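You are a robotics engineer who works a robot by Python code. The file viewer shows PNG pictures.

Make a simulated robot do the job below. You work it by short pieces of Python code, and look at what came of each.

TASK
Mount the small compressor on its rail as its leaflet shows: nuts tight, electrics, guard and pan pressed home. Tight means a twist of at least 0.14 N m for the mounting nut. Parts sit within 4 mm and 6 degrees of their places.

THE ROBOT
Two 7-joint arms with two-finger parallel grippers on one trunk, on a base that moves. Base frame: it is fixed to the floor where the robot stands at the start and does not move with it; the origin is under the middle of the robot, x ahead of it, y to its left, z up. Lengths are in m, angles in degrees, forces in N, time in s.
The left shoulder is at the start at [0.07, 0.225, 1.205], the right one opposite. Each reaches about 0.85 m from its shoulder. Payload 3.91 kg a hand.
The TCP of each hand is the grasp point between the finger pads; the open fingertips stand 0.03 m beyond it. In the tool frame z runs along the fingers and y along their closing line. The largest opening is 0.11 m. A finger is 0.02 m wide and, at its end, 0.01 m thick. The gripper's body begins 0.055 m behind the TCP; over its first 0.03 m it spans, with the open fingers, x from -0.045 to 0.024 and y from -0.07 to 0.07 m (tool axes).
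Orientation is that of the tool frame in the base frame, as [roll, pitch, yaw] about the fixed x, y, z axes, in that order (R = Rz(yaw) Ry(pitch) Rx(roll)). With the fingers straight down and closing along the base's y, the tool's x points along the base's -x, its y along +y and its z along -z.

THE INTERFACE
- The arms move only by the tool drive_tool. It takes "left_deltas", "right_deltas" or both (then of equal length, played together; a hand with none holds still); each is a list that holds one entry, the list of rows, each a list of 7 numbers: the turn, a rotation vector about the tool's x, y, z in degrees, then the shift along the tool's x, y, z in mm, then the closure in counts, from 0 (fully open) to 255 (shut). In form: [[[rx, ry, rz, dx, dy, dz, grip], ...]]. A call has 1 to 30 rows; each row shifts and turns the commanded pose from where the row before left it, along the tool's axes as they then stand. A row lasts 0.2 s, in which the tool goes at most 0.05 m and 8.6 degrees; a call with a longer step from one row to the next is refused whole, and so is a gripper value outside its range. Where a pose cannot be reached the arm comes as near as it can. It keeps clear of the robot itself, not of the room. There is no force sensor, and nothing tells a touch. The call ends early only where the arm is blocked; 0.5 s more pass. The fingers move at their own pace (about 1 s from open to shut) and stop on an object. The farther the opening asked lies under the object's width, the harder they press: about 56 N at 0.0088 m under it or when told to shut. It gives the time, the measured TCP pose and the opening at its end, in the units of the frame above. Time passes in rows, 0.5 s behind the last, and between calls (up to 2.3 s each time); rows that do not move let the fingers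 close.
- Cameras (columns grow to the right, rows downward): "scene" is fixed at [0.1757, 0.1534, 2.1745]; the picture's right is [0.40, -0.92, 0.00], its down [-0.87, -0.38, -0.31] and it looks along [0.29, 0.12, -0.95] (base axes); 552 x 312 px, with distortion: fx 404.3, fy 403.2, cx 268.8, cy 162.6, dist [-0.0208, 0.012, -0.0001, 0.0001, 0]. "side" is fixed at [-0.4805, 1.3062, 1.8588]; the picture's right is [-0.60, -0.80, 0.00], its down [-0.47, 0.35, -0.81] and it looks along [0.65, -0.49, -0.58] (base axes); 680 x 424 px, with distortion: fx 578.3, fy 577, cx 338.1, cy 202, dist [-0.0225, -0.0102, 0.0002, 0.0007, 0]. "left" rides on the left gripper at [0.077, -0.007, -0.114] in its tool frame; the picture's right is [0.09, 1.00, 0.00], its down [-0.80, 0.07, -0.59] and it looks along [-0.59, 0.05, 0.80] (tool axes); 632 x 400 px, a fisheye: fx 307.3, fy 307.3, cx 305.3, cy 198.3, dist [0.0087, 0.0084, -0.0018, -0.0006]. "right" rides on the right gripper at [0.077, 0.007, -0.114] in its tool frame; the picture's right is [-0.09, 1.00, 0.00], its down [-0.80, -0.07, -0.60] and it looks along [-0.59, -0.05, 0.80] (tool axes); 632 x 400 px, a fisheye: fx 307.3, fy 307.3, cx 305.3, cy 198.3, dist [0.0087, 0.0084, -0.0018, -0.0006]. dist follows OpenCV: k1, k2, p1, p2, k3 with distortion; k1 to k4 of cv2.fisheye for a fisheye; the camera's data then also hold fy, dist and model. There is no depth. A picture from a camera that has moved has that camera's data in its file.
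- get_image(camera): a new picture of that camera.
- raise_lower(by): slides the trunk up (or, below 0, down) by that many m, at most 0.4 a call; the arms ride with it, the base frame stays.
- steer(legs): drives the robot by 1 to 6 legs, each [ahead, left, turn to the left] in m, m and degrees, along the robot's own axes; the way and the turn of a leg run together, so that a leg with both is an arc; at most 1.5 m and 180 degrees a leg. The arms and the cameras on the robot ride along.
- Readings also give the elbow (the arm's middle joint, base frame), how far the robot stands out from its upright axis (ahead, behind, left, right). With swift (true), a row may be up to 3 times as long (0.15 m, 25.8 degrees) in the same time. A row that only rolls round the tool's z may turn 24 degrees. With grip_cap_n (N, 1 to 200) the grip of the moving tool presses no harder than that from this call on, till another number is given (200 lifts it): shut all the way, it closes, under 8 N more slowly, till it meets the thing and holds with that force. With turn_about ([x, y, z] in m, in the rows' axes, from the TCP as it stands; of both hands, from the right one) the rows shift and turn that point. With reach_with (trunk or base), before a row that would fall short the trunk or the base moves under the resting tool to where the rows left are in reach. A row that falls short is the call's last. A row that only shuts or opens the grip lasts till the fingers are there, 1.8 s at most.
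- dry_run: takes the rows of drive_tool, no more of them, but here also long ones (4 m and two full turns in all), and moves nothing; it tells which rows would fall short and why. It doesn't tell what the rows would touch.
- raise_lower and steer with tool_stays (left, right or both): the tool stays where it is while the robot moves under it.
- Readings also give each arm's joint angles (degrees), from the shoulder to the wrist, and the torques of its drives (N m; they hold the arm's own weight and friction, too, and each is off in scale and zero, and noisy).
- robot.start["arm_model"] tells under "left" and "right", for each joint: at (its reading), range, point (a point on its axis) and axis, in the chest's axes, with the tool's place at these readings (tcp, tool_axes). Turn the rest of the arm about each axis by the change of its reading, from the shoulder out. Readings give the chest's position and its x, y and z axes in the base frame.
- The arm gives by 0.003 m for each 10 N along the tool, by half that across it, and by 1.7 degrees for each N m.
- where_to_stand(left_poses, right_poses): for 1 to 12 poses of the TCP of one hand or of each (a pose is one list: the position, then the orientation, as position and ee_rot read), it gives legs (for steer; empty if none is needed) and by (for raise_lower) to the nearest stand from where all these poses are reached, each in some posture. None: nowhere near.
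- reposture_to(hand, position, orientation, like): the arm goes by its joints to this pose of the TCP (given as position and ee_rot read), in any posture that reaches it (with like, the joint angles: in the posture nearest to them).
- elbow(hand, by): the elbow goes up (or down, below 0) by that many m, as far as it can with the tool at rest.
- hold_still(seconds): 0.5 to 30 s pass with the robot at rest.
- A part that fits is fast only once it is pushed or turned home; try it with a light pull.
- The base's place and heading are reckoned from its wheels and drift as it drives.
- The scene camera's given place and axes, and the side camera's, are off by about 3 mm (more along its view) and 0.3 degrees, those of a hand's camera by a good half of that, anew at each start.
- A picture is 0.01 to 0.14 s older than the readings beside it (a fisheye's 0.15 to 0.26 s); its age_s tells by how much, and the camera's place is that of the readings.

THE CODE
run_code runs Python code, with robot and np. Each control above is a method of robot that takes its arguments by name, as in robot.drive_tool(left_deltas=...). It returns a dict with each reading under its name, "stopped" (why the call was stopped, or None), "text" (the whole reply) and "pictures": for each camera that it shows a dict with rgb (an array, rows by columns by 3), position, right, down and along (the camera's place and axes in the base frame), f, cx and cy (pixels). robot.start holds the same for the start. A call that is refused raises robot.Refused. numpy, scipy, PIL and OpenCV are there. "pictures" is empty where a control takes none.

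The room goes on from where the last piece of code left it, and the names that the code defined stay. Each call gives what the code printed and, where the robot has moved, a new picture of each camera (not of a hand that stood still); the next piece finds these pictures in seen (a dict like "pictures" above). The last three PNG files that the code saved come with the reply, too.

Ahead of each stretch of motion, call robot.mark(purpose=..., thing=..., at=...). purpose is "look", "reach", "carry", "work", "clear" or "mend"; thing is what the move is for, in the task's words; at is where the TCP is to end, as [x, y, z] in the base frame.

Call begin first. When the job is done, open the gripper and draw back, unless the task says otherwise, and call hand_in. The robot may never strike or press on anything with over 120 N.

Request:
begin()

```text
The code runs in /workdir/runs/start0.
clock: 0.0
left_position: [0.3279, 0.3931, 1.212]
left_ee_rot: [180.0, 0.0, -180.0]
left_width: 0.1101
left_joint angles: [15.5, 144.0, 2.3, 114.3, -83.8, 56.1, 110.9]
left_joint torques: [4.87, 7.13, 5.03, -5.6, -0.04, -0.08, -0.02]
left_elbow: [0.0235, 0.4011, 1.4438]
right_position: [0.4434, -0.0191, 1.1932]
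right_ee_rot: [-179.9, -0.1, 180.0]
right_width: 0.1099
right_joint angles: [162.8, 2.2, -137.8, 97.9, -34.9, 66.7, -172.1]
right_joint torques: [12.67, 4.06, 2.58, -8.37, 0.04, 0.02, 0.06]
right_elbow: [0.1726, -0.2228, 1.4878]
trunk travel left (down, up): [-0.7, 0.24]
robot x, y, heading: [0.0022, -0.0032, -0.1]
stands out: [0.488, 0.265, 0.477, 0.291]
chest position: [0.0036, 0.002, 1.2047]
chest axes: [[1.0, 0.0, -0.0027], [0.0, 1.0, -0.0015], [0.0027, 0.0015, 1.0]]
at 0 s; pictures: scene, right, left, side
```

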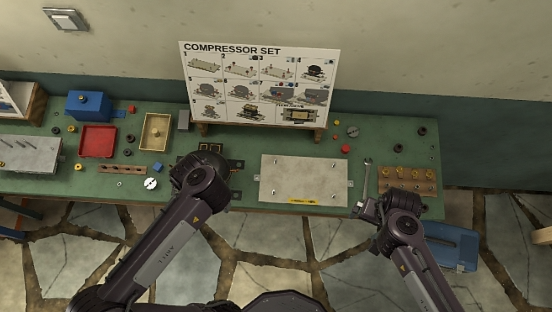

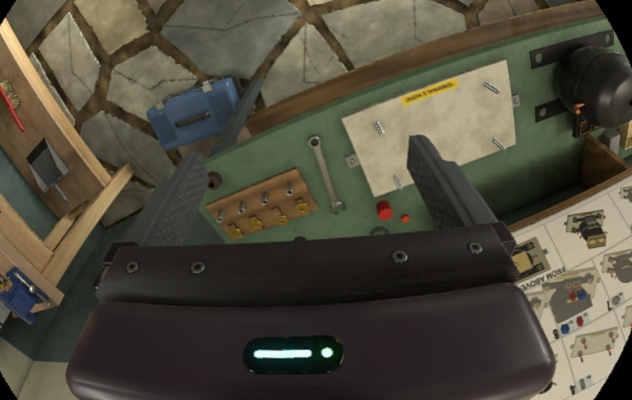

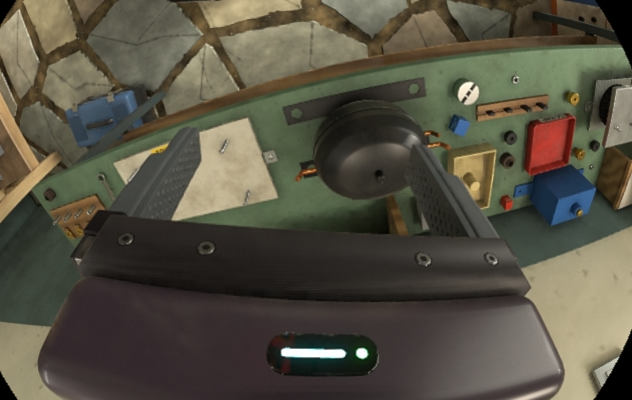

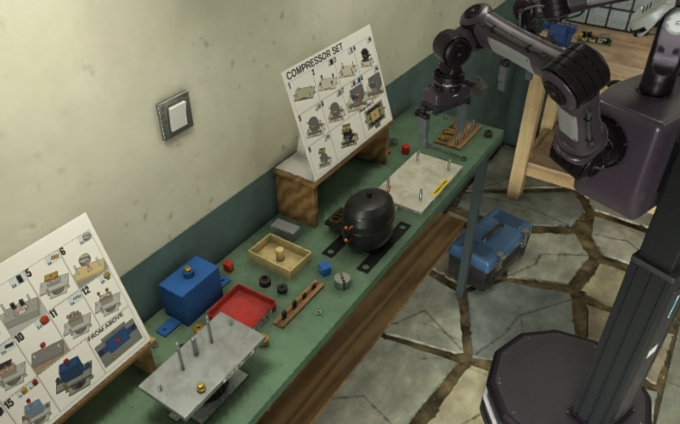

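```python
import numpy as np, cv2
from PIL import Image
print(robot.start.keys())
for k,v in robot.start['pictures'].items():
    print(k,{a:(b if a!='rgb' else b.shape) for a,b in v.items()})
print(robot.start['arm_model'])
P0=robot.start['pictures']
def crop(rgb,x0,y0,x1,y1,s,name):
    im=cv2.resize(np.ascontiguousarray(rgb[y0:y1,x0:x1]),None,fx=s,fy=s,interpolation=cv2.INTER_CUBIC)
    Image.fromarray(im).save(name)
crop(P0['scene']['rgb'],170,30,350,140,7,'a.png')
crop(P0['scene']['rgb'],0,80,280,230,5,'b.png')
crop(P0['scene']['rgb'],230,100,470,240,5,'c.png')
```

```text
dict_keys(['stopped', 'text', 'clock', 'left_position', 'left_ee_rot', 'left_width', 'left_joint angles', 'left_joint torques', 'left_elbow', 'right_position', 'right_ee_rot', 'right_width', 'right_joint angles', 'right_joint torques', 'right_elbow', 'trunk travel left (down, up)', 'robot x, y, heading', 'stands out', 'chest position', 'chest axes', 'pictures', 'arm_model'])
scene {'position': array([0.1757, 0.1534, 2.1745]), 'right': array([ 0.3985, -0.9172,  0.    ]), 'down': array([-0.8712, -0.3785, -0.3127]), 'along': array([ 0.2868,  0.1246, -0.9499]), 'f': 404.3, 'cx': 268.8, 'cy': 162.6, 'fy': 403.2, 'dist': array([-0.0208,  0.012 , -0.0001,  0.0001,  0.    ]), 'model': 'radial', 'age_s': 0.112, 'rgb': (312, 552, 3)}
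right {'position': array([ 0.3653, -0.0125,  1.3073]), 'right': array([ 0.0873,  0.9961, -0.0023]), 'down': array([ 0.8017, -0.0689,  0.5938]), 'along': array([ 0.5913, -0.0538, -0.8046]), 'f': 307.3, 'cx': 305.3, 'cy': 198.3, 'fy': 307.3, 'dist': array([ 0.0087,  0.0084, -0.0018, -0.0006]), 'model': 'fisheye', 'age_s': 0.207, 'rgb': (400, 632, 3)}
left {'position': array([0.2509, 0.3867, 1.3266]), 'right': array([-0.0893,  0.996 , -0.0019]), 'down': array([0.8021, 0.073 , 0.5928]), 'along': array([ 0.5906,  0.0514, -0.8053]), 'f': 307.3, 'cx': 305.3, 'cy': 198.3, 'fy': 307.3, 'dist': array([ 0.0087,  0.0084, -0.0018, -0.0006]), 'model': 'fisheye', 'age_s': 0.186, 'rgb': (400, 632, 3)}
side {'position': array([-0.4805,  1.3062,  1.8588]), 'right': array([-0.5996, -0.8003,  0.    ]), 'down': array([-0.4676,  0.3503, -0.8116]), 'along': array([ 0.6496, -0.4866, -0.5842]), 'f': 578.3, 'cx': 338.1, 'cy': 202.0, 'fy': 577.0, 'dist': array([-0.0225, -0.0102,  0.0002,  0.0007,  0.    ]), 'model': 'radial', 'age_s': 0.114, 'rgb': (424, 680, 3)}
{'left': {'at': [15.47, 144.04, 2.29, 114.33, -83.83, 56.08, 110.93], 'range': [[-66.0, 170.0], [-23.0, 147.0], [-147.0, 147.0], [2.0, 144.0], [-84.0, 84.0], [-115.0, 115.0], [-172.0, 172.0]], 'point': [[0.0668, 0.1532, 0.0006], [0.0668, 0.2232, 0.0007], [0.0471, 0.2759, 0.071], [0.0205, 0.3983, 0.2407], [0.2982, 0.3314, 0.2414], [0.3206, 0.3896, 0.1997], [0.3209, 0.3897, 0.1447]], 'axis': [[0.0, -1.0, -0.0015], [0.963, -0.0004, 0.2693], [0.218, -0.586, -0.7805], [0.1964, 0.8097, -0.553], [-0.1952, -0.5204, -0.8313], [-0.9342, 0.3567, -0.004], [-0.0047, -0.0011, 1.0]], 'slides': [False, False, False, False, False, False, False], 'tcp': [0.3215, 0.3898, 0.0097], 'tool_axes': [[-1.0, -0.0007, -0.0047], [-0.0007, 1.0, 0.0011], [0.0047, 0.0011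, -1.0]]}, 'right': {'at': [162.83, 2.21, -137.81, 97.89, -34.87, 66.69, -172.11], 'range': [[-66.0, 170.0], [-23.0, 147.0], [-147.0, 147.0], [2.0, 144.0], [-84.0, 84.0], [-115.0, 115.0], [-172.0, 172.0]], 'point': [[0.0668, -0.1568, 0.0001], [0.0668, -0.2268, 0.0], [0.0931, -0.2304, 0.086], [0.1688, -0.2254, 0.2828], [0.3673, -0.0332, 0.2099], [0.4356, -0.0237, 0.1806], [0.4359, -0.0236, 0.1256]], 'axis': [[0.0, -1.0, -0.0015], [0.9562, 0.0004, -0.2927], [0.2924, -0.0399, 0.9555], [-0.6339, 0.74, 0.2249], [0.3879, 0.0526, 0.9202], [-0.1375, 0.9905, 0.0014], [0.0044, 0.002, -1.0]], 'slides': [False, False, False, False, False, False, False], 'tcp': [0.4365, -0.0233, -0.0094], 'tool_axes': [[-1.0, -0.0001, -0.0044], [-0.0002, 1.0, 0.002], [0.0044, 0.002, -1.0]]}}
at 0 s; pictures: a.png, b.png, c.png
```

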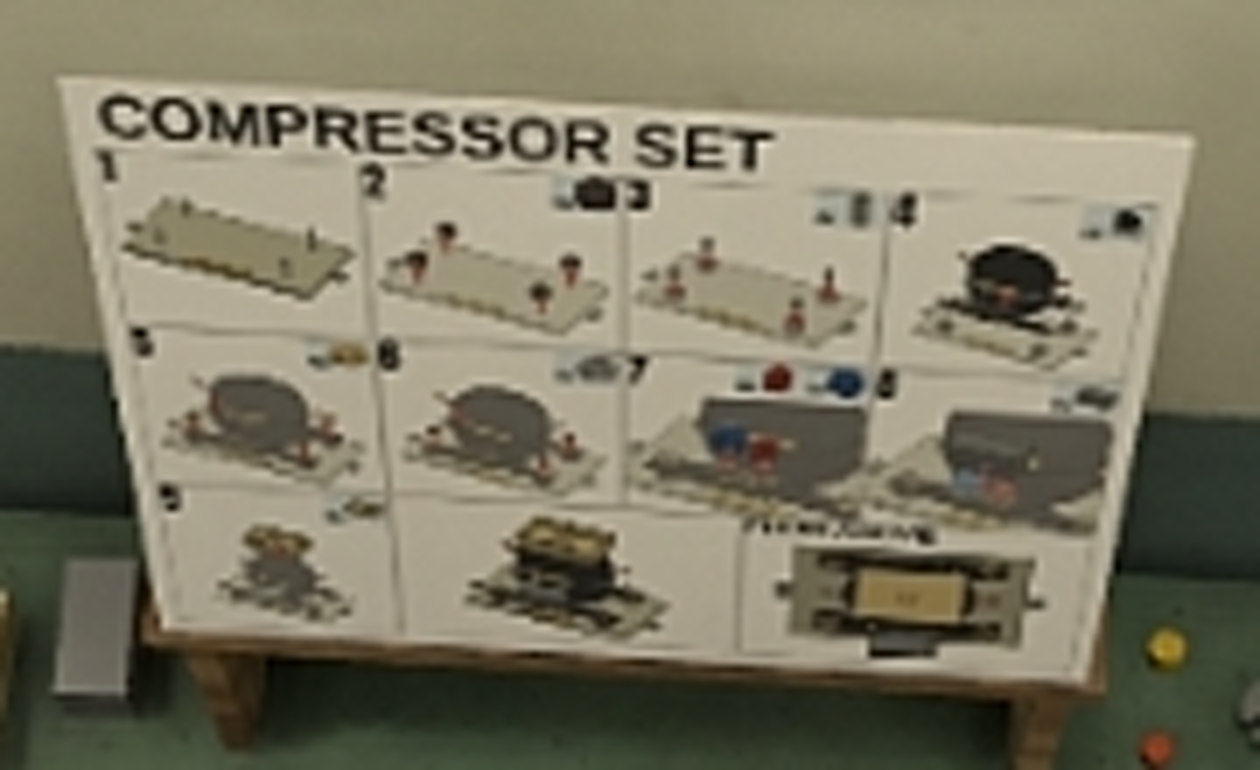

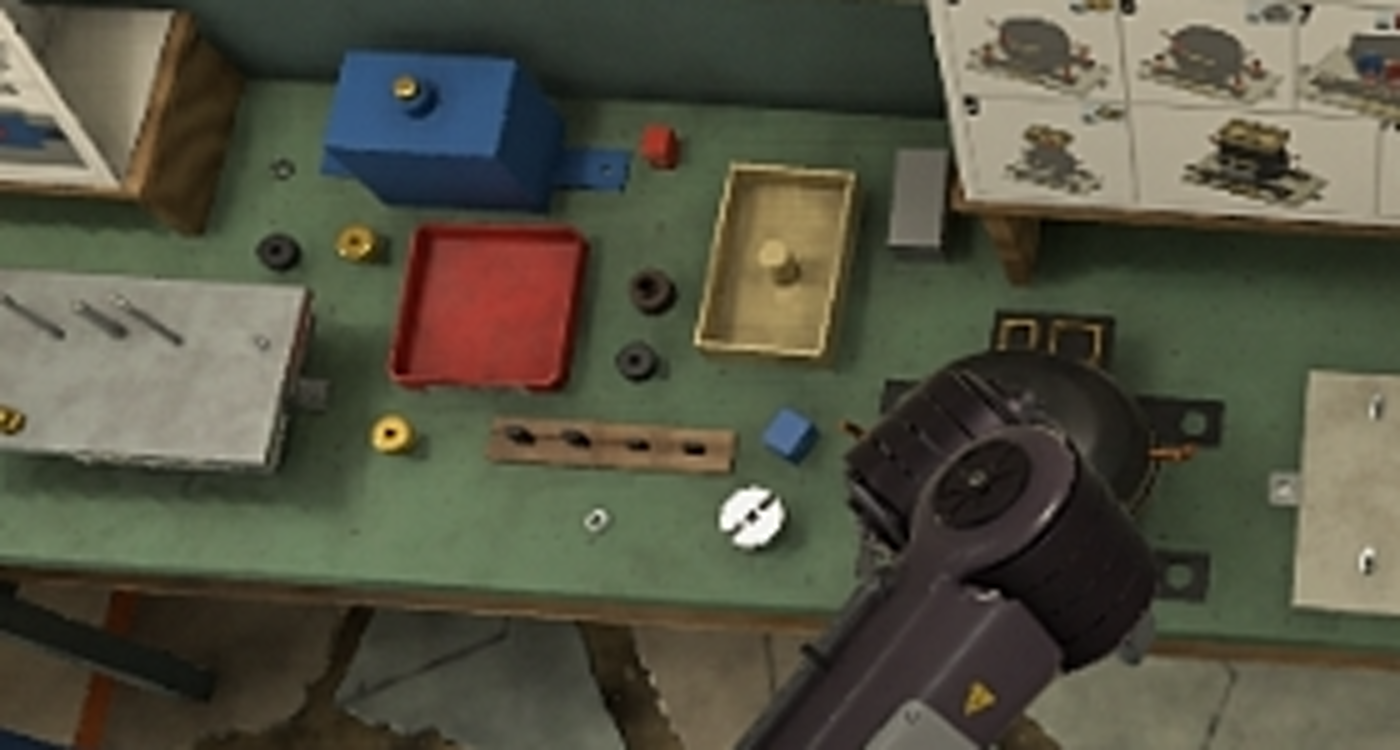

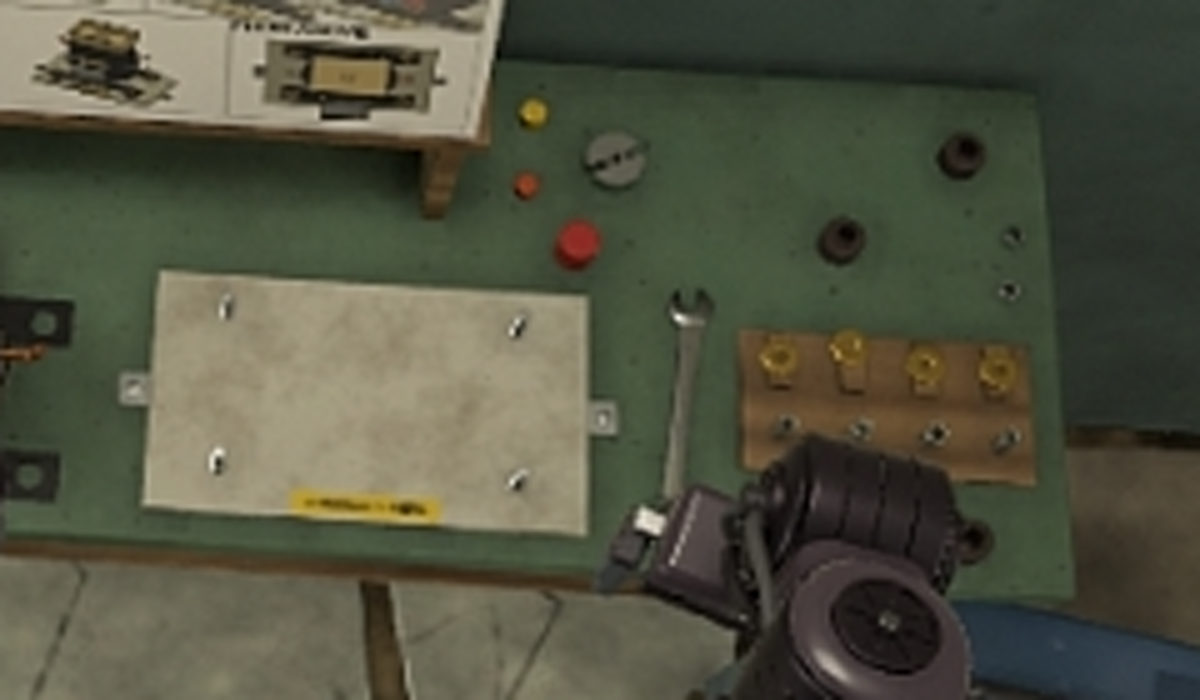

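```python
crop(P0['side']['rgb'],270,15,400,195,6,'a.png')
crop(P0['right']['rgb'],180,20,632,400,3,'b.png')
crop(P0['left']['rgb'],200,30,632,260,3,'c.png')
```

```text
at 0 s; pictures: a.png, b.png, c.png
```

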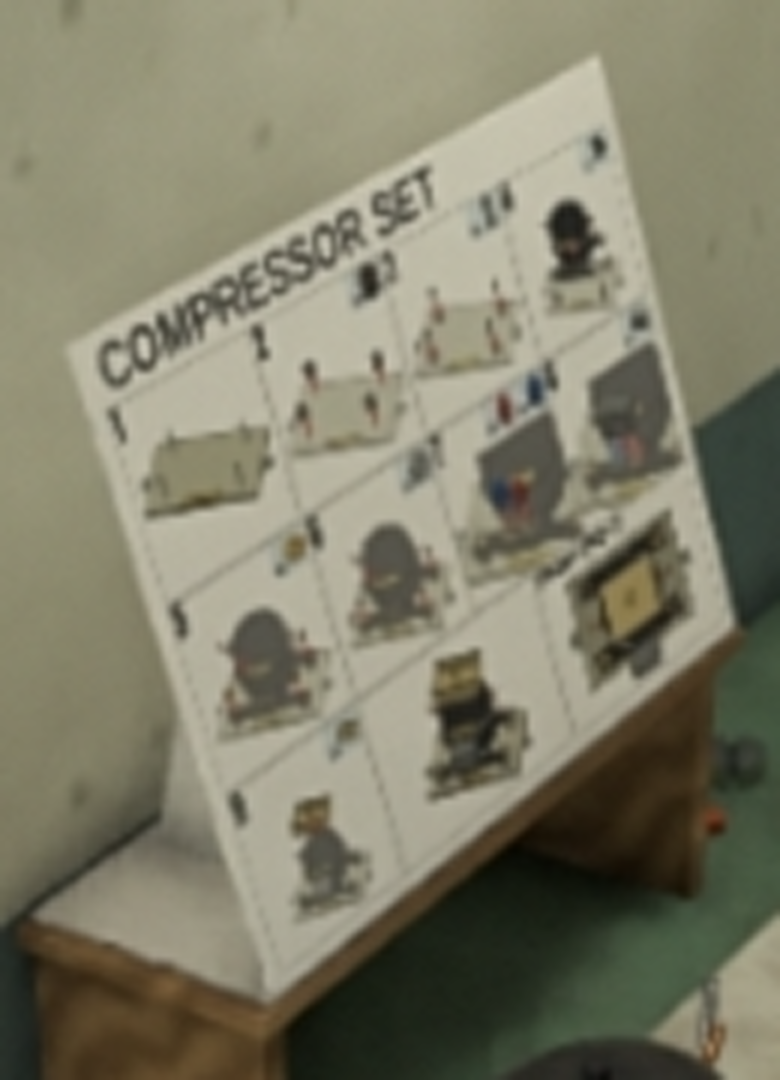

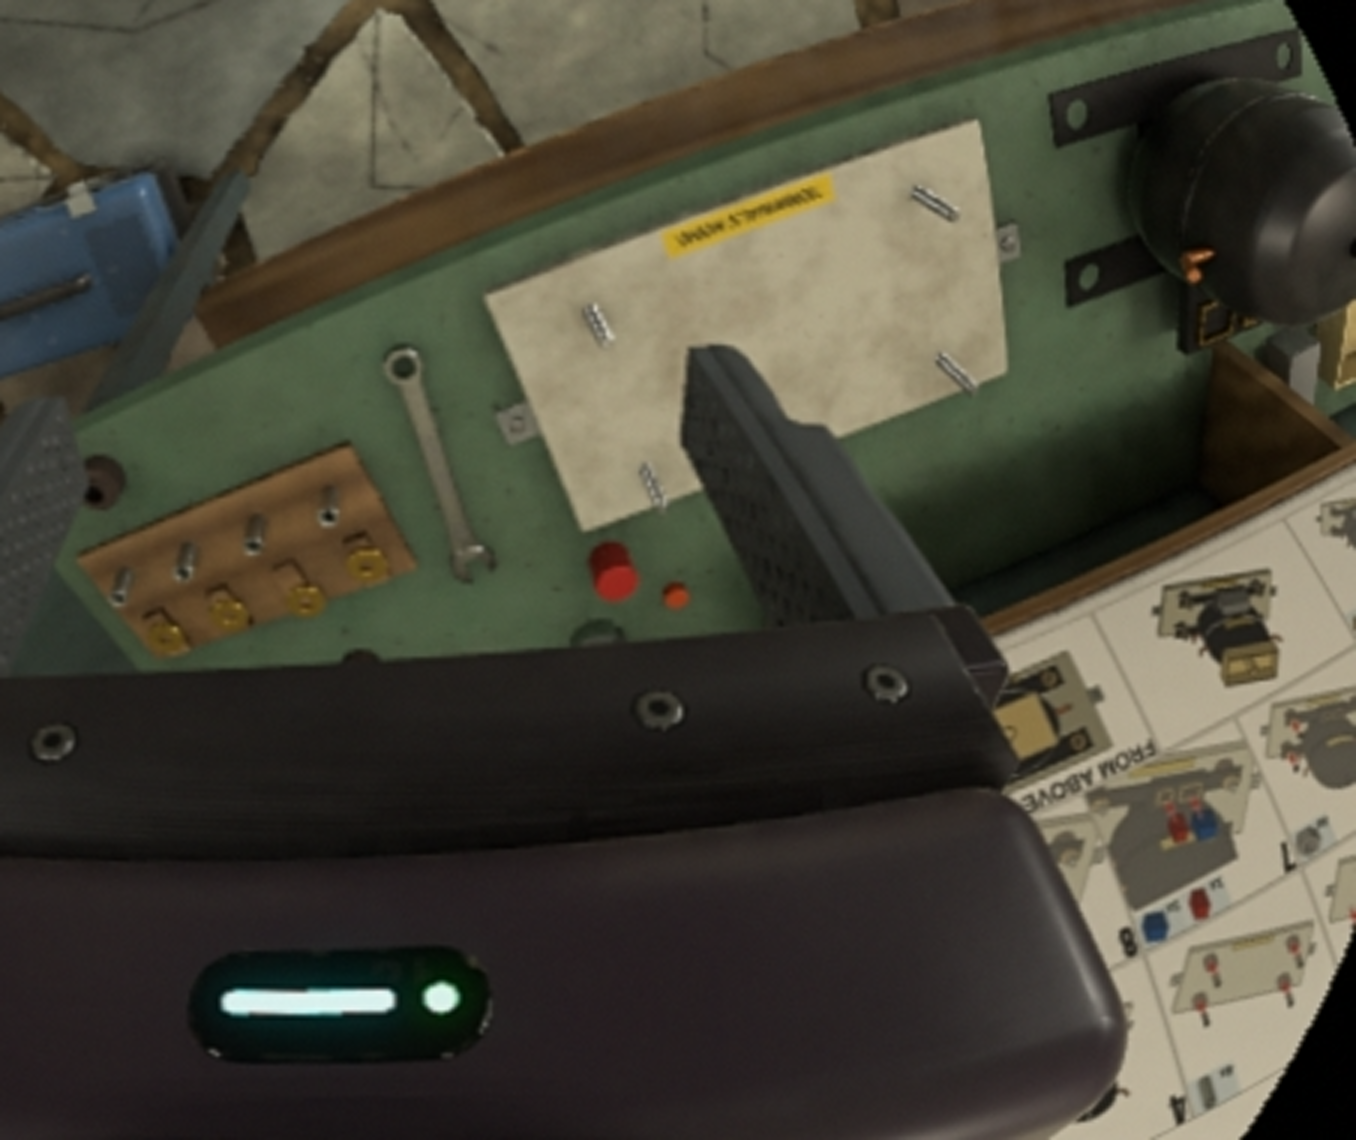

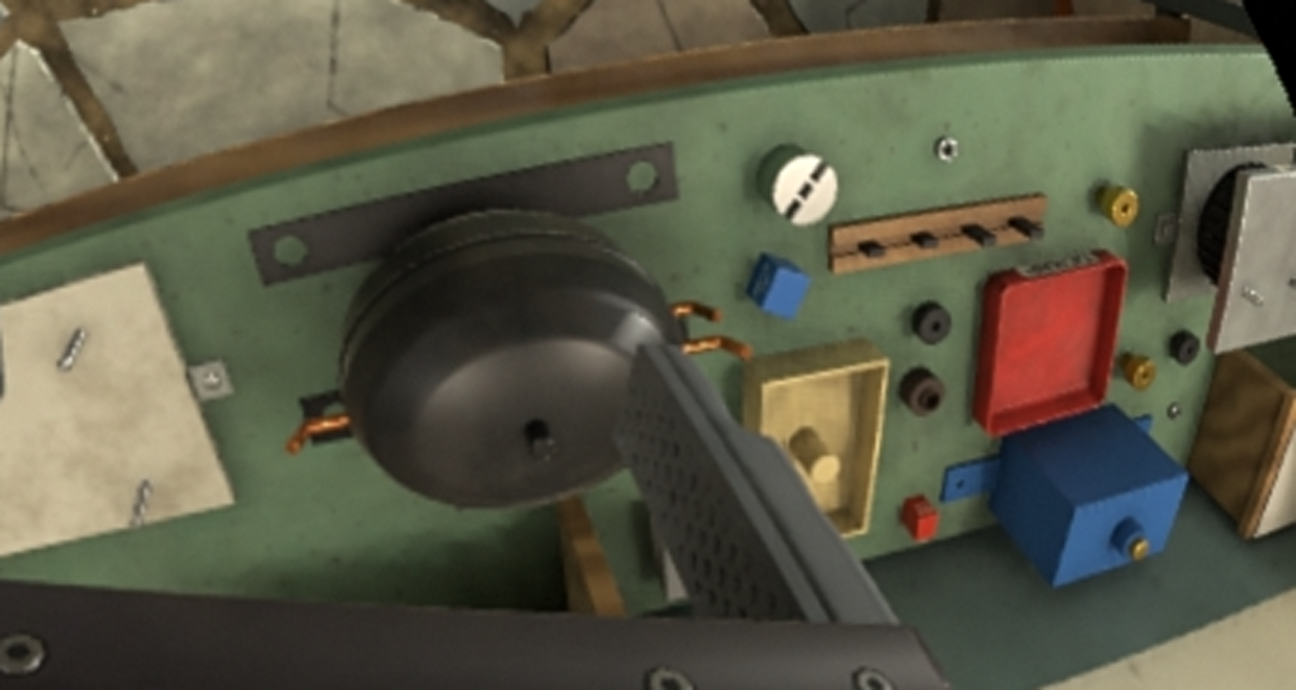

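```python
lib = r'''
import numpy as np, cv2
from PIL import Image, ImageDraw
from scipy.spatial.transform import Rotation as Rot
def camR(c):
    R=np.array([c['right'],c['down'],c['along']],float)
    u,s,vt=np.linalg.svd(R); return u@vt
def proj(c,P):
    P=np.atleast_2d(np.asarray(P,float)); q=(P-c['position'])@camR(c).T
    d=np.asarray(c['dist'])
    if c['model']=='fisheye':
        r=np.hypot(q[:,0],q[:,1]); th=np.arctan2(r,q[:,2])
        td=th*(1+d[0]*th**2+d[1]*th**4+d[2]*th**6+d[3]*th**8)
        s=td/np.maximum(r,1e-12); x=q[:,0]*s; y=q[:,1]*s
    else:
        x0=q[:,0]/q[:,2]; y0=q[:,1]/q[:,2]; r2=x0*x0+y0*y0
        k=1+d[0]*r2+d[1]*r2*r2+d[4]*r2**3
        x=x0*k+2*d[2]*x0*y0+d[3]*(r2+2*x0*x0); y=y0*k+d[2]*(r2+2*y0*y0)+2*d[3]*x0*y0
    return np.stack([c['f']*x+c['cx'],c['fy']*y+c['cy']],1)
def ray(c,uv):
    u,v=uv; x=(u-c['cx'])/c['f']; y=(v-c['cy'])/c['fy']; d=np.asarray(c['dist'])
    if c['model']=='fisheye':
        td=np.hypot(x,y); th=td
        for i in range(30): th=td/(1+d[0]*th**2+d[1]*th**4+d[2]*th**6+d[3]*th**8)
        s=np.sin(th)/max(td,1e-12); q=np.array([x*s,y*s,np.cos(th)])
    else:
        x0,y0=x,y
        for i in range(30):
            r2=x0*x0+y0*y0; k=1+d[0]*r2+d[1]*r2*r2+d[4]*r2**3
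            x0,y0=(x-2*d[2]*x0*y0-d[3]*(r2+2*x0*x0))/k,(y-d[2]*(r2+2*y0*y0)-2*d[3]*x0*y0)/k
        q=np.array([x0,y0,1.]); q/=np.linalg.norm(q)
    return camR(c).T@q
def onz(c,uv,z):
    r=ray(c,uv); return c['position']+r*(z-c['position'][2])/r[2]
def tri(obs):
    A=np.zeros((3,3)); b=np.zeros(3)
    for c,uv in obs:
        r=ray(c,uv); M=np.eye(3)-np.outer(r,r); A+=M; b+=M@c['position']
    p=np.linalg.solve(A,b)
    return p,[np.round(proj(c,p)[0]-uv,1).tolist() for c,uv in obs]
def crop(rgb,x0,y0,x1,y1,s,name=None,grid=0,gain=1.0,gamma=1.0):
    if isinstance(rgb,dict): rgb=rgb['rgb']
    x0=max(0,int(x0));y0=max(0,int(y0));x1=min(rgb.shape[1],int(x1));y1=min(rgb.shape[0],int(y1))
    a=np.ascontiguousarray(rgb[y0:y1,x0:x1])
    im=cv2.resize(a,None,fx=s,fy=s,interpolation=cv2.INTER_CUBIC)
    if gain!=1 or gamma!=1: im=np.clip(255*gain*(im/255.)**gamma,0,255).astype(np.uint8)
    if grid:
        for x in range(-(-x0//grid)*grid,x1,grid):
            X=int((x-x0+.5)*s); cv2.line(im,(X,0),(X,10),(0,255,255),1); cv2.putText(im,str(x),(X+2,20),0,0.4,(0,255,255),1)
            for y in range(-(-y0//grid)*grid,y1,grid):
                cv2.circle(im,(X,int((y-y0+.5)*s)),1,(0,255,255),-1)
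        for y in range(-(-y0//grid)*grid,y1,grid):
            Y=int((y-y0+.5)*s); cv2.line(im,(0,Y),(10,Y),(0,255,255),1); cv2.putText(im,str(y),(12,Y+4),0,0.4,(0,255,255),1)
    if name: Image.fromarray(im).save(name)
    return im
def save(im,name): Image.fromarray(im).save(name)
def planeview(c,o,ex,ey,w,h,res):
    # picture of the plane through o; columns along ex, rows along ey; o at the centre
    nx=int(w/res); ny=int(h/res)
    X,Y=np.meshgrid((np.arange(nx)-nx/2)*res,(np.arange(ny)-ny/2)*res)
    P=np.asarray(o)+X.reshape(-1,1)*np.asarray(ex)+Y.reshape(-1,1)*np.asarray(ey)
    uv=proj(c,P).astype(np.float32)
    return cv2.remap(c['rgb'],uv[:,0].reshape(ny,nx),uv[:,1].reshape(ny,nx),cv2.INTER_CUBIC)
'''
open('lib.py','w').write(lib); exec(lib)
S,Rr,L,Sd=P0['scene'],P0['right'],P0['left'],P0['side']
def cc(x0,y0,s,X,Y): return (x0+(X+.5)/s-.5,y0+(Y+.5)/s-.5)
pairs={'plate front right':((587,535),(486,296)),'plate front left':((143,505),(979,121)),'plate back left':((161,270),(1008,374)),'plate back right':((588,296),(585,531)),'tab l':((134,389),(1008,243)),'tab r':((603,419),(517,424)),'hole':((29,475),(1077,113)),'hole2':((44,322),(1088,275))}
for k,(a,b) in pairs.items():
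    print(k,tri([(S,cc(230,100,5,*a)),(Rr,cc(180,20,3,*b))]))
```

```text
plate front right (array([0.53166139, 0.02734218, 0.88443853]), [[1.1, -0.7], [1.4, -2.4]])
plate front left (array([0.44225762, 0.30582757, 0.8552927 ]), [[0.5, -1.4], [-0.0, -2.9]])
plate back left (array([0.59686936, 0.35957473, 0.86203895]), [[0.8, -1.0], [0.7, -2.2]])
plate back right (array([0.68861574, 0.08311296, 0.87425553]), [[0.7, -0.2], [1.0, -0.9]])
tab l (array([0.5142522 , 0.34395648, 0.85190996]), [[0.7, -1.2], [0.4, -2.6]])
tab r (array([0.61162803, 0.04328712, 0.87509014]), [[1.1, -0.4], [1.6, -1.7]])
hole (array([0.4323746 , 0.38624783, 0.84435194]), [[0.5, -1.3], [-0.0, -2.5]])
hole2 (array([0.53488355, 0.42175134, 0.84513603]), [[0.6, -1.1], [0.4, -2.2]])
at 0 s; pictures: none, as the robot has not moved
```

```python
crop(Sd,360,100,510,230,8,'a.png',grid=10)
crop(Sd,240,170,420,340,7,'b.png',grid=10)
crop(L,20,90,300,260,5,'c.png',grid=20)
```

```text
at 0 s; pictures: a.png, b.png, c.png
```

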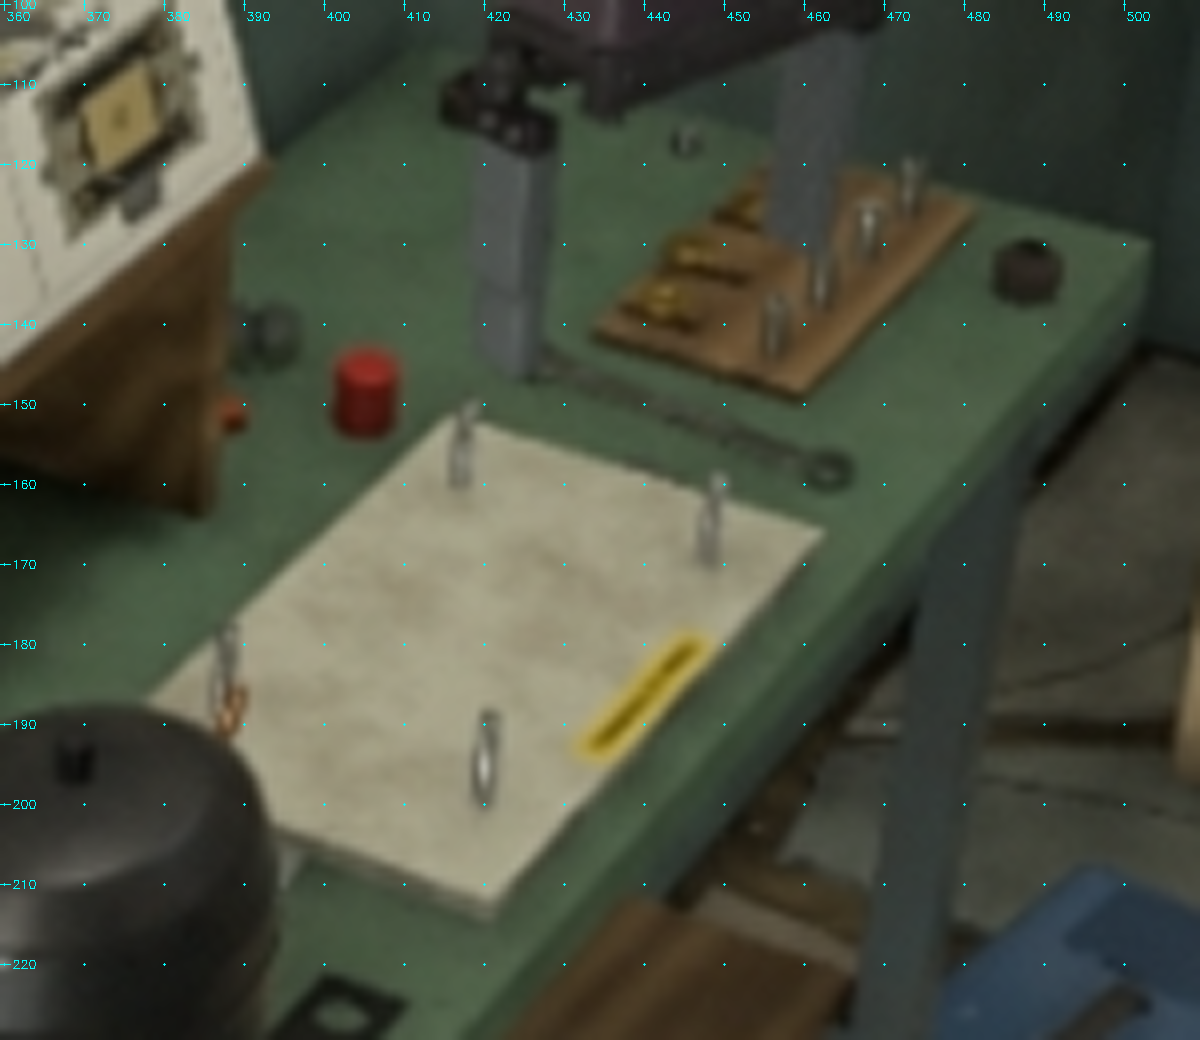

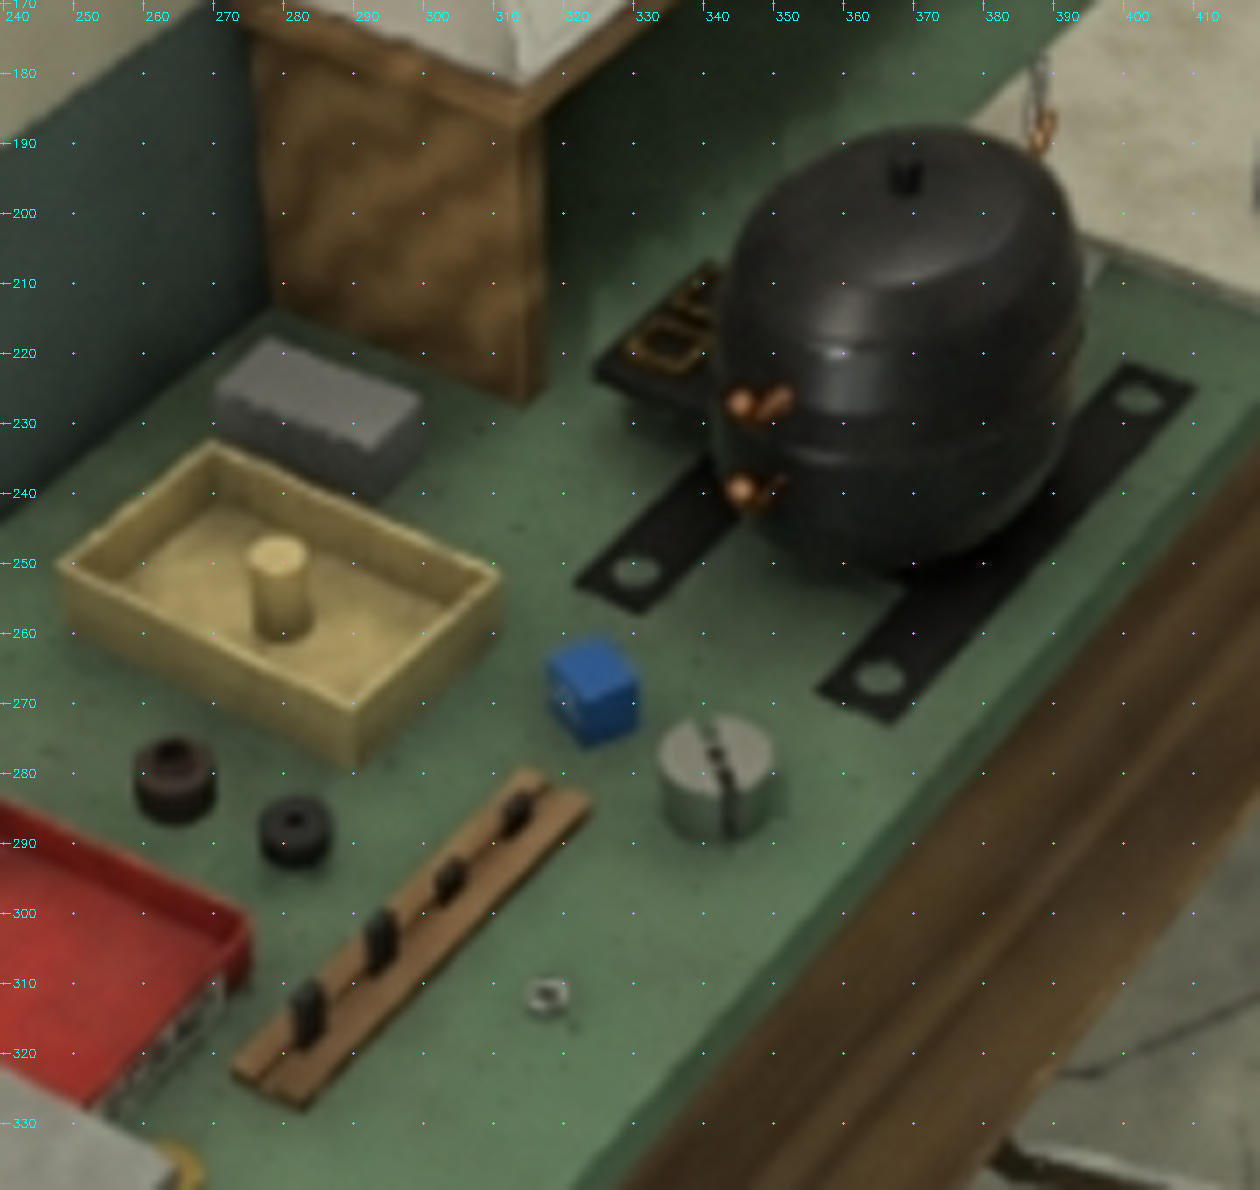

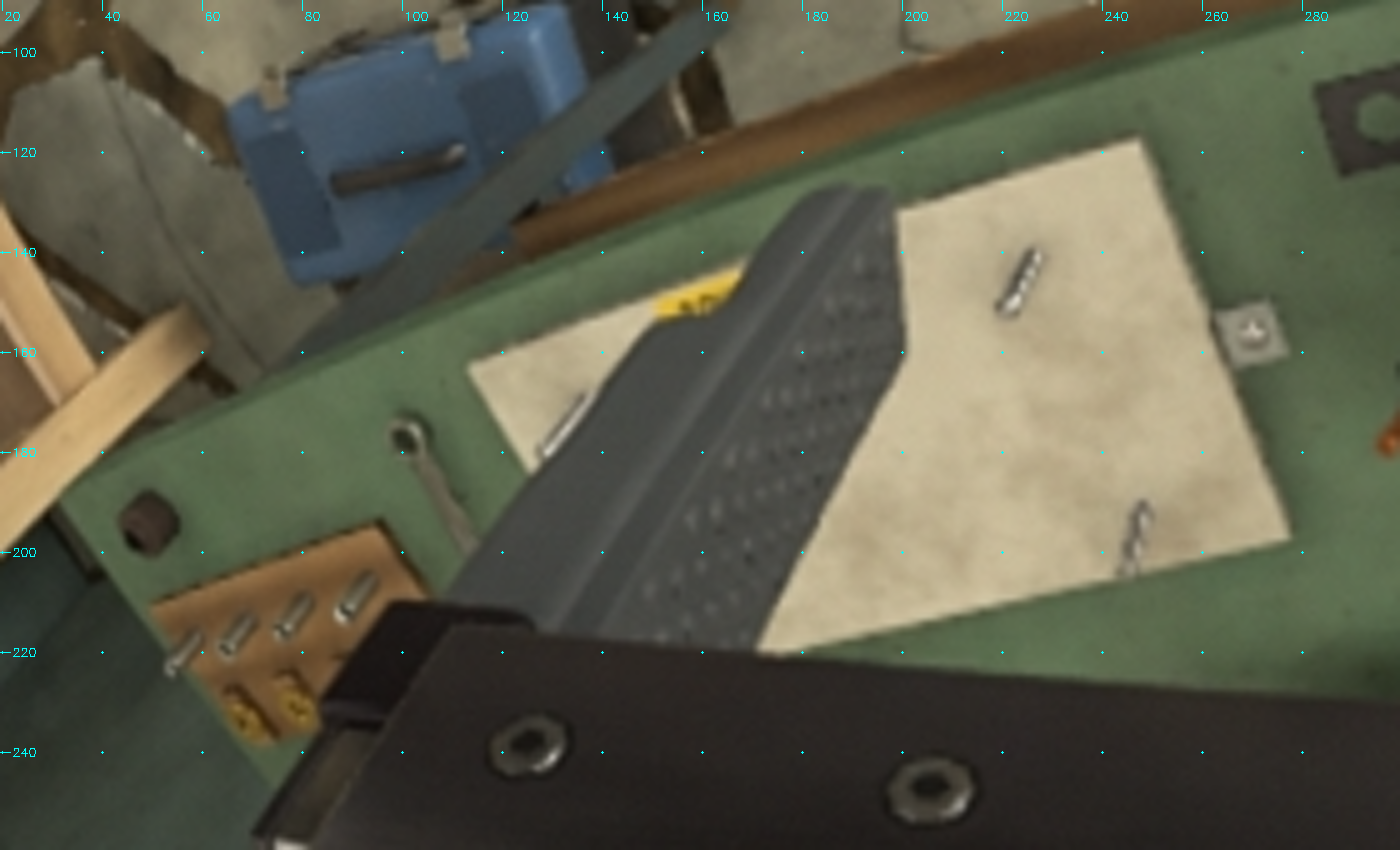

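```python
from scipy.optimize import least_squares
sc=lambda X,Y:cc(230,100,5,X,Y); sb=lambda X,Y:cc(0,80,5,X,Y)
rb=lambda X,Y:cc(180,20,3,X,Y); lc=lambda X,Y:cc(200,30,3,X,Y); l2=lambda X,Y:cc(20,90,5,X,Y)
da=lambda X,Y:cc(360,100,8,X,Y); db=lambda X,Y:cc(240,170,7,X,Y)
pts={
'pFR':dict(scene=sc(587,535),right=rb(486,296),left=l2(467,366),side=da(826,531)),
'pFL':dict(scene=sc(143,505),right=rb(979,121),left=l2(1139,138),side=da(493,906)),
'pBL':dict(scene=sc(161,270),right=rb(1008,374),left=l2(1293,537)),
'pBR':dict(scene=sc(588,296),right=rb(585,531),side=da(450,413)),
'tabL':dict(scene=sc(134,389),right=rb(1008,243),left=l2(1253,333)),
'hFR':dict(scene=sc(29,475),right=rb(1077,113),left=lc(289,250),side=db(1138,398)),
'hFL':dict(right=rb(1284,55),left=lc(642,176),side=db(880,678)),
'hBR':dict(scene=sc(44,322),right=rb(1088,275)),
'ring':dict(right=rb(403,367),left=l2(406,435),side=da(829,469)),
'nutA':dict(scene=sb(596,519),left=lc(946,149),side=db(547,997)),
'white':dict(scene=sb(752,517),left=lc(805,189),side=db(716,755)),
'panknob':dict(scene=sb(775,254),left=lc(825,468),side=db(277,555)),
'red':dict(scene=sc(579,240),right=rb(616,580),side=da(366,368)),
'brass':dict(scene=sb(406,87),left=lc(1138,548)),
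'boardFL':dict(scene=sc(745,467),right=rb(349,447),left=l2(380,525),side=da(803,392)),
'blk':dict(scene=sb(634,359),left=lc(932,324),side=db(295,819)),
}
def adj(c,p):
    d=dict(c); R=Rot.from_rotvec(p[3:6]).as_matrix()
    d['position']=c['position']+p[:3]
    for k in('right','down','along'): d[k]=R@c[k]
    return d
names=['scene','side','left','right']
pk=list(pts)
x0=np.concatenate([np.zeros(24)]+[tri([(P0[n],uv) for n,uv in pts[k].items()])[0] for k in pk])
def res(x):
    cs={n:adj(P0[n],x[6*i:6*i+6]) for i,n in enumerate(names)}; r=[]
    for j,k in enumerate(pk):
        for n,uv in pts[k].items(): r+=list((proj(cs[n],x[24+3*j:27+3*j])[0]-uv)/0.35)
    for i,n in enumerate(names):
        s=1 if i<2 else 0.6
        r+=list(x[6*i:6*i+3]/(0.003*s))+list(x[6*i+3:6*i+6]/np.radians(0.3*s))
    z=[x[24+3*j+2] for j in range(4)]; r+=list((np.array(z)-np.mean(z))/0.0003)
    return np.array(r)
o=least_squares(res,x0); x=o.x
print(np.round(o.fun,1))
for i,n in enumerate(names): print(n,np.round(x[6*i:6*i+3]*1000,1),np.round(np.degrees(x[6*i+3:6*i+6]),2))
W={k:x[24+3*j:27+3*j] for j,k in enumerate(pk)}
for k in W: print(k,np.round(W[k],4))
C0={n:adj(P0[n],x[6*i:6*i+6]) for i,n in enumerate(names)}
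d=(W['pFL']-W['pFR'])+(W['pBL']-W['pBR']); print(np.degrees(np.arctan2(d[1],d[0]))-90,np.linalg.norm(d)/2,np.linalg.norm(W['pBL']-W['pFL']))
```

```text
[ 0.8  0.  -0.2  0.3  0.6 -0.7 -0.4  0.6 -0.5  0.3  0.1 -0.9 -0.2  0.4
 -0.8 -1.6 -0.6 -0.4 -0.4 -0.9 -0.2  0.8  0.2  0.5  0.2  0.4  0.1  0.4
 -0.2 -0.3  0.   0.1 -0.2 -0.3  0.3  0.1  0.2  0.6  0.2 -0.1  0.7  0.4
 -0.1  0.3  0.1 -0.2  0.1 -0.1 -0.1  0.2 -0.   0.2 -0.5 -0.9  1.3  0.8
  0.5 -1.2  0.2  0.3  0.  -0.4 -0.6 -0.3 -0.5 -0.6 -0.2 -0.2  0.2 -0.
 -1.6 -0.3 -0.9 -0.2  0.  -0.3  0.9  0.6  0.6  0.9  0.5  1.4 -0.1  0.1
 -0.1  0.1  0.2 -0.8  0.1 -0.2 -0.8 -0.5 -0.7  0.1  1.1  0.2  0.8  0.7
  0.5  0.7 -0.1  0.   1.4  0.2 -0.9  0.9  0.4 -0.6 -0.2 -0.2  1.3  0.2
  1.2  0.2 -1.   1.5 -0.4 -0.1 -1.3  0.1  0.3 -0.   0.5  0.2  0.4 -0.4
  0.  -0. ]
scene [-0.3  0.1  4.2] [ 0.05 -0.28  0.27]
side [ 1.1 -1.7 -0.6] [-0.06  0.38  0.07]
left [ 2.1  0.4 -1.7] [ 0.26 -0.08 -0.02]
right [-2.3  0.2  0.5] [-0.    0.09  0.04]
pFR [0.5455 0.0282 0.8521]
pFL [0.444  0.3095 0.8519]
pBL [0.6029 0.3674 0.852 ]
pBR [0.7043 0.0868 0.852 ]
tabL [0.518  0.3494 0.8459]
hFR [0.4342 0.3892 0.8429]
hFL [0.3668 0.5782 0.8431]
hBR [0.5381 0.4275 0.8399]
ring [ 0.5857 -0.0187  0.8471]
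nutA [0.3078 0.7709 0.8462]
white [0.3502 0.6669 0.8667]
panknob [0.5214 0.7413 0.8797]
red [0.7357 0.1066 0.8646]
brass [0.507  0.9907 0.9611]
boardFL [ 0.6353 -0.0534  0.8466]
blk [0.4184 0.7994 0.8577]
19.858251052121304 0.2987331974240782 0.16917282323995228
at 0 s; pictures: none, as the robot has not moved
```

```python
TH=np.radians(19.86); EA=np.array([np.cos(TH),np.sin(TH),0]); EB=np.array([-np.sin(TH),np.cos(TH),0]); EZ=np.array([0,0,1.])
O=np.mean([W[k] for k in('pFR','pFL','pBL','pBR')],0); O[2]=0; print(O)
def B2W(a,b,z): return O+a*EA+b*EB+z*EZ
def W2B(p): p=np.asarray(p)-O; return np.array([p@EA,p@EB,p[2]])
def topview(c,a0,a1,b0,b1,z,res,name=None,step=0.05):
    im=planeview(c,B2W((a0+a1)/2,(b0+b1)/2,z),-EB,-EA,b1-b0,a1-a0,res).copy()
    if step:
      for b in np.arange(np.ceil(b0/step),np.floor(b1/step)+1)*step:
        X=int(round((b1-b)/res)); cv2.putText(im,'%d'%round(b*1000),(X+2,12),0,0.4,(0,255,255),1)
        for a in np.arange(np.ceil(a0/step),np.floor(a1/step)+1)*step:
            Y=int(round((a1-a)/res)); cv2.circle(im,(X,Y),1,(0,255,255),-1)
      for a in np.arange(np.ceil(a0/step),np.floor(a1/step)+1)*step:
        cv2.putText(im,'%d'%round(a*1000),(2,int(round((a1-a)/res))),0,0.4,(0,255,255),1)
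    if name: save(im,name)
    return im
topview(C0['scene'],-0.15,0.32,-0.55,0.35,0.845,0.0006,'a.png')
topview(C0['scene'],-0.15,0.32,0.15,1.05,0.845,0.0006,'b.png')
sl=lambda X,Y:cc(170,30,7,X,Y); dl=lambda X,Y:cc(270,15,6,X,Y)
LC={}
for k,a,b in [('TL',(57,76),(68,345)),('TR',(1196,138),(598,56)),('BL',(165,628),(266,998)),('BR',(1088,682),(736,628))]:
    p,e=tri([(C0['scene'],sl(*a)),(C0['side'],dl(*b))]); LC[k]=p; print(k,W2B(p).round(3),e)
print('robot',W2B([0,0,0]),W2B(robot.start['left_position']),W2B(robot.start['right_position']))
```

```text
[0.5741672  0.19796758 0.        ]
TL [0.225 0.371 1.289] [[-0.0, -0.1], [0.1, 0.1]]
TR [ 0.227 -0.05   1.288] [[-0.0, -0.0], [0.0, 0.0]]
BL [0.133 0.37  1.002] [[-0.1, -0.4], [0.5, 0.3]]
BR [ 0.132 -0.05   1.003] [[0.1, 0.3], [-0.3, -0.1]]
robot [-0.60727305  0.00886426  0.        ] [-0.16532961  0.26718966  1.212     ] [-0.19673274 -0.15973297  1.1932    ]
at 0 s; pictures: a.png, b.png
```

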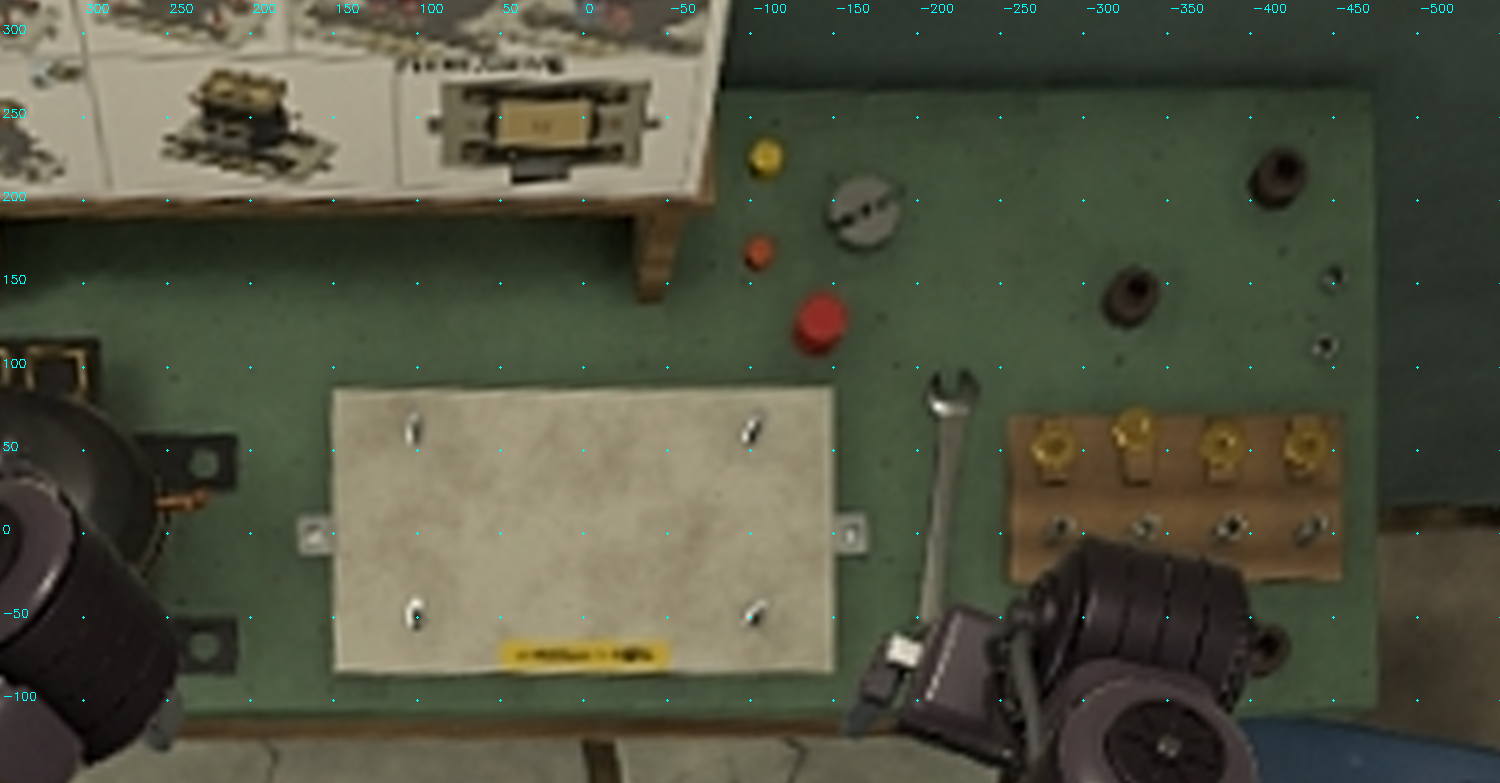

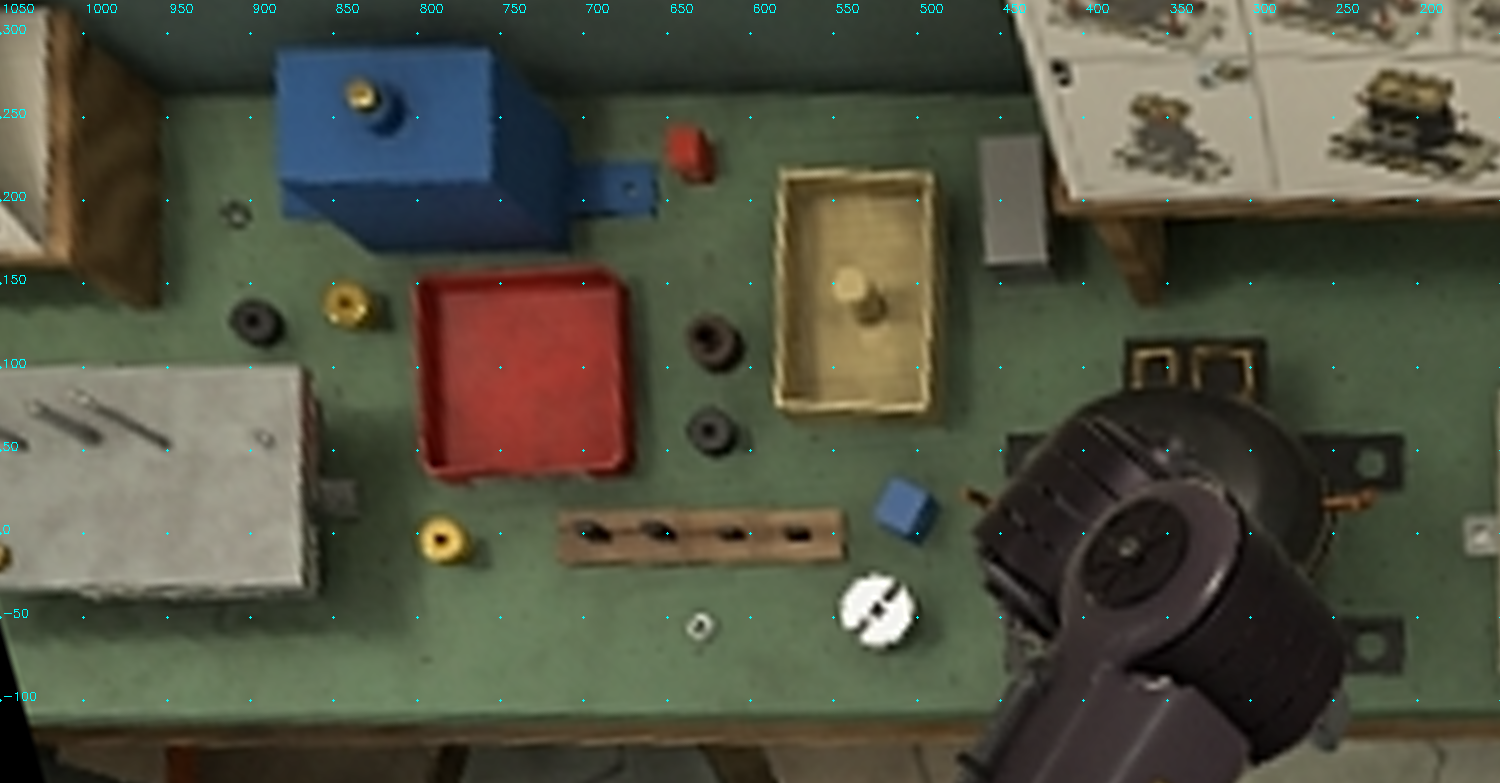

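```python
def avgimg(name,n=6):
    ps=[robot.get_image(camera=name)['pictures'][name] for i in range(n)]
    c=dict(ps[-1]); c['rgb']=np.mean([p['rgb'].astype(float) for p in ps],0).round().astype(np.uint8); return c
r=robot.get_image(camera='scene'); print(r.keys(), r['text'])
for n in names:
    C0[n]['rgb']=avgimg(n)['rgb']
lo=np.mean(list(LC.values()),0); lx=LC['TR']-LC['TL']+LC['BR']-LC['BL']; lx/=np.linalg.norm(lx); ly=LC['BL']-LC['TL']+LC['BR']-LC['TR']; ly/=np.linalg.norm(ly)
save(planeview(C0['scene'],lo,lx,ly,0.43,0.31,0.0003),'a.png')
save(planeview(C0['right'],lo,lx,ly,0.43,0.31,0.0003),'b.png')
```

```text
dict_keys(['stopped', 'text', 'taken', 'pictures']) taken
at 0 s; pictures: a.png, b.png
```

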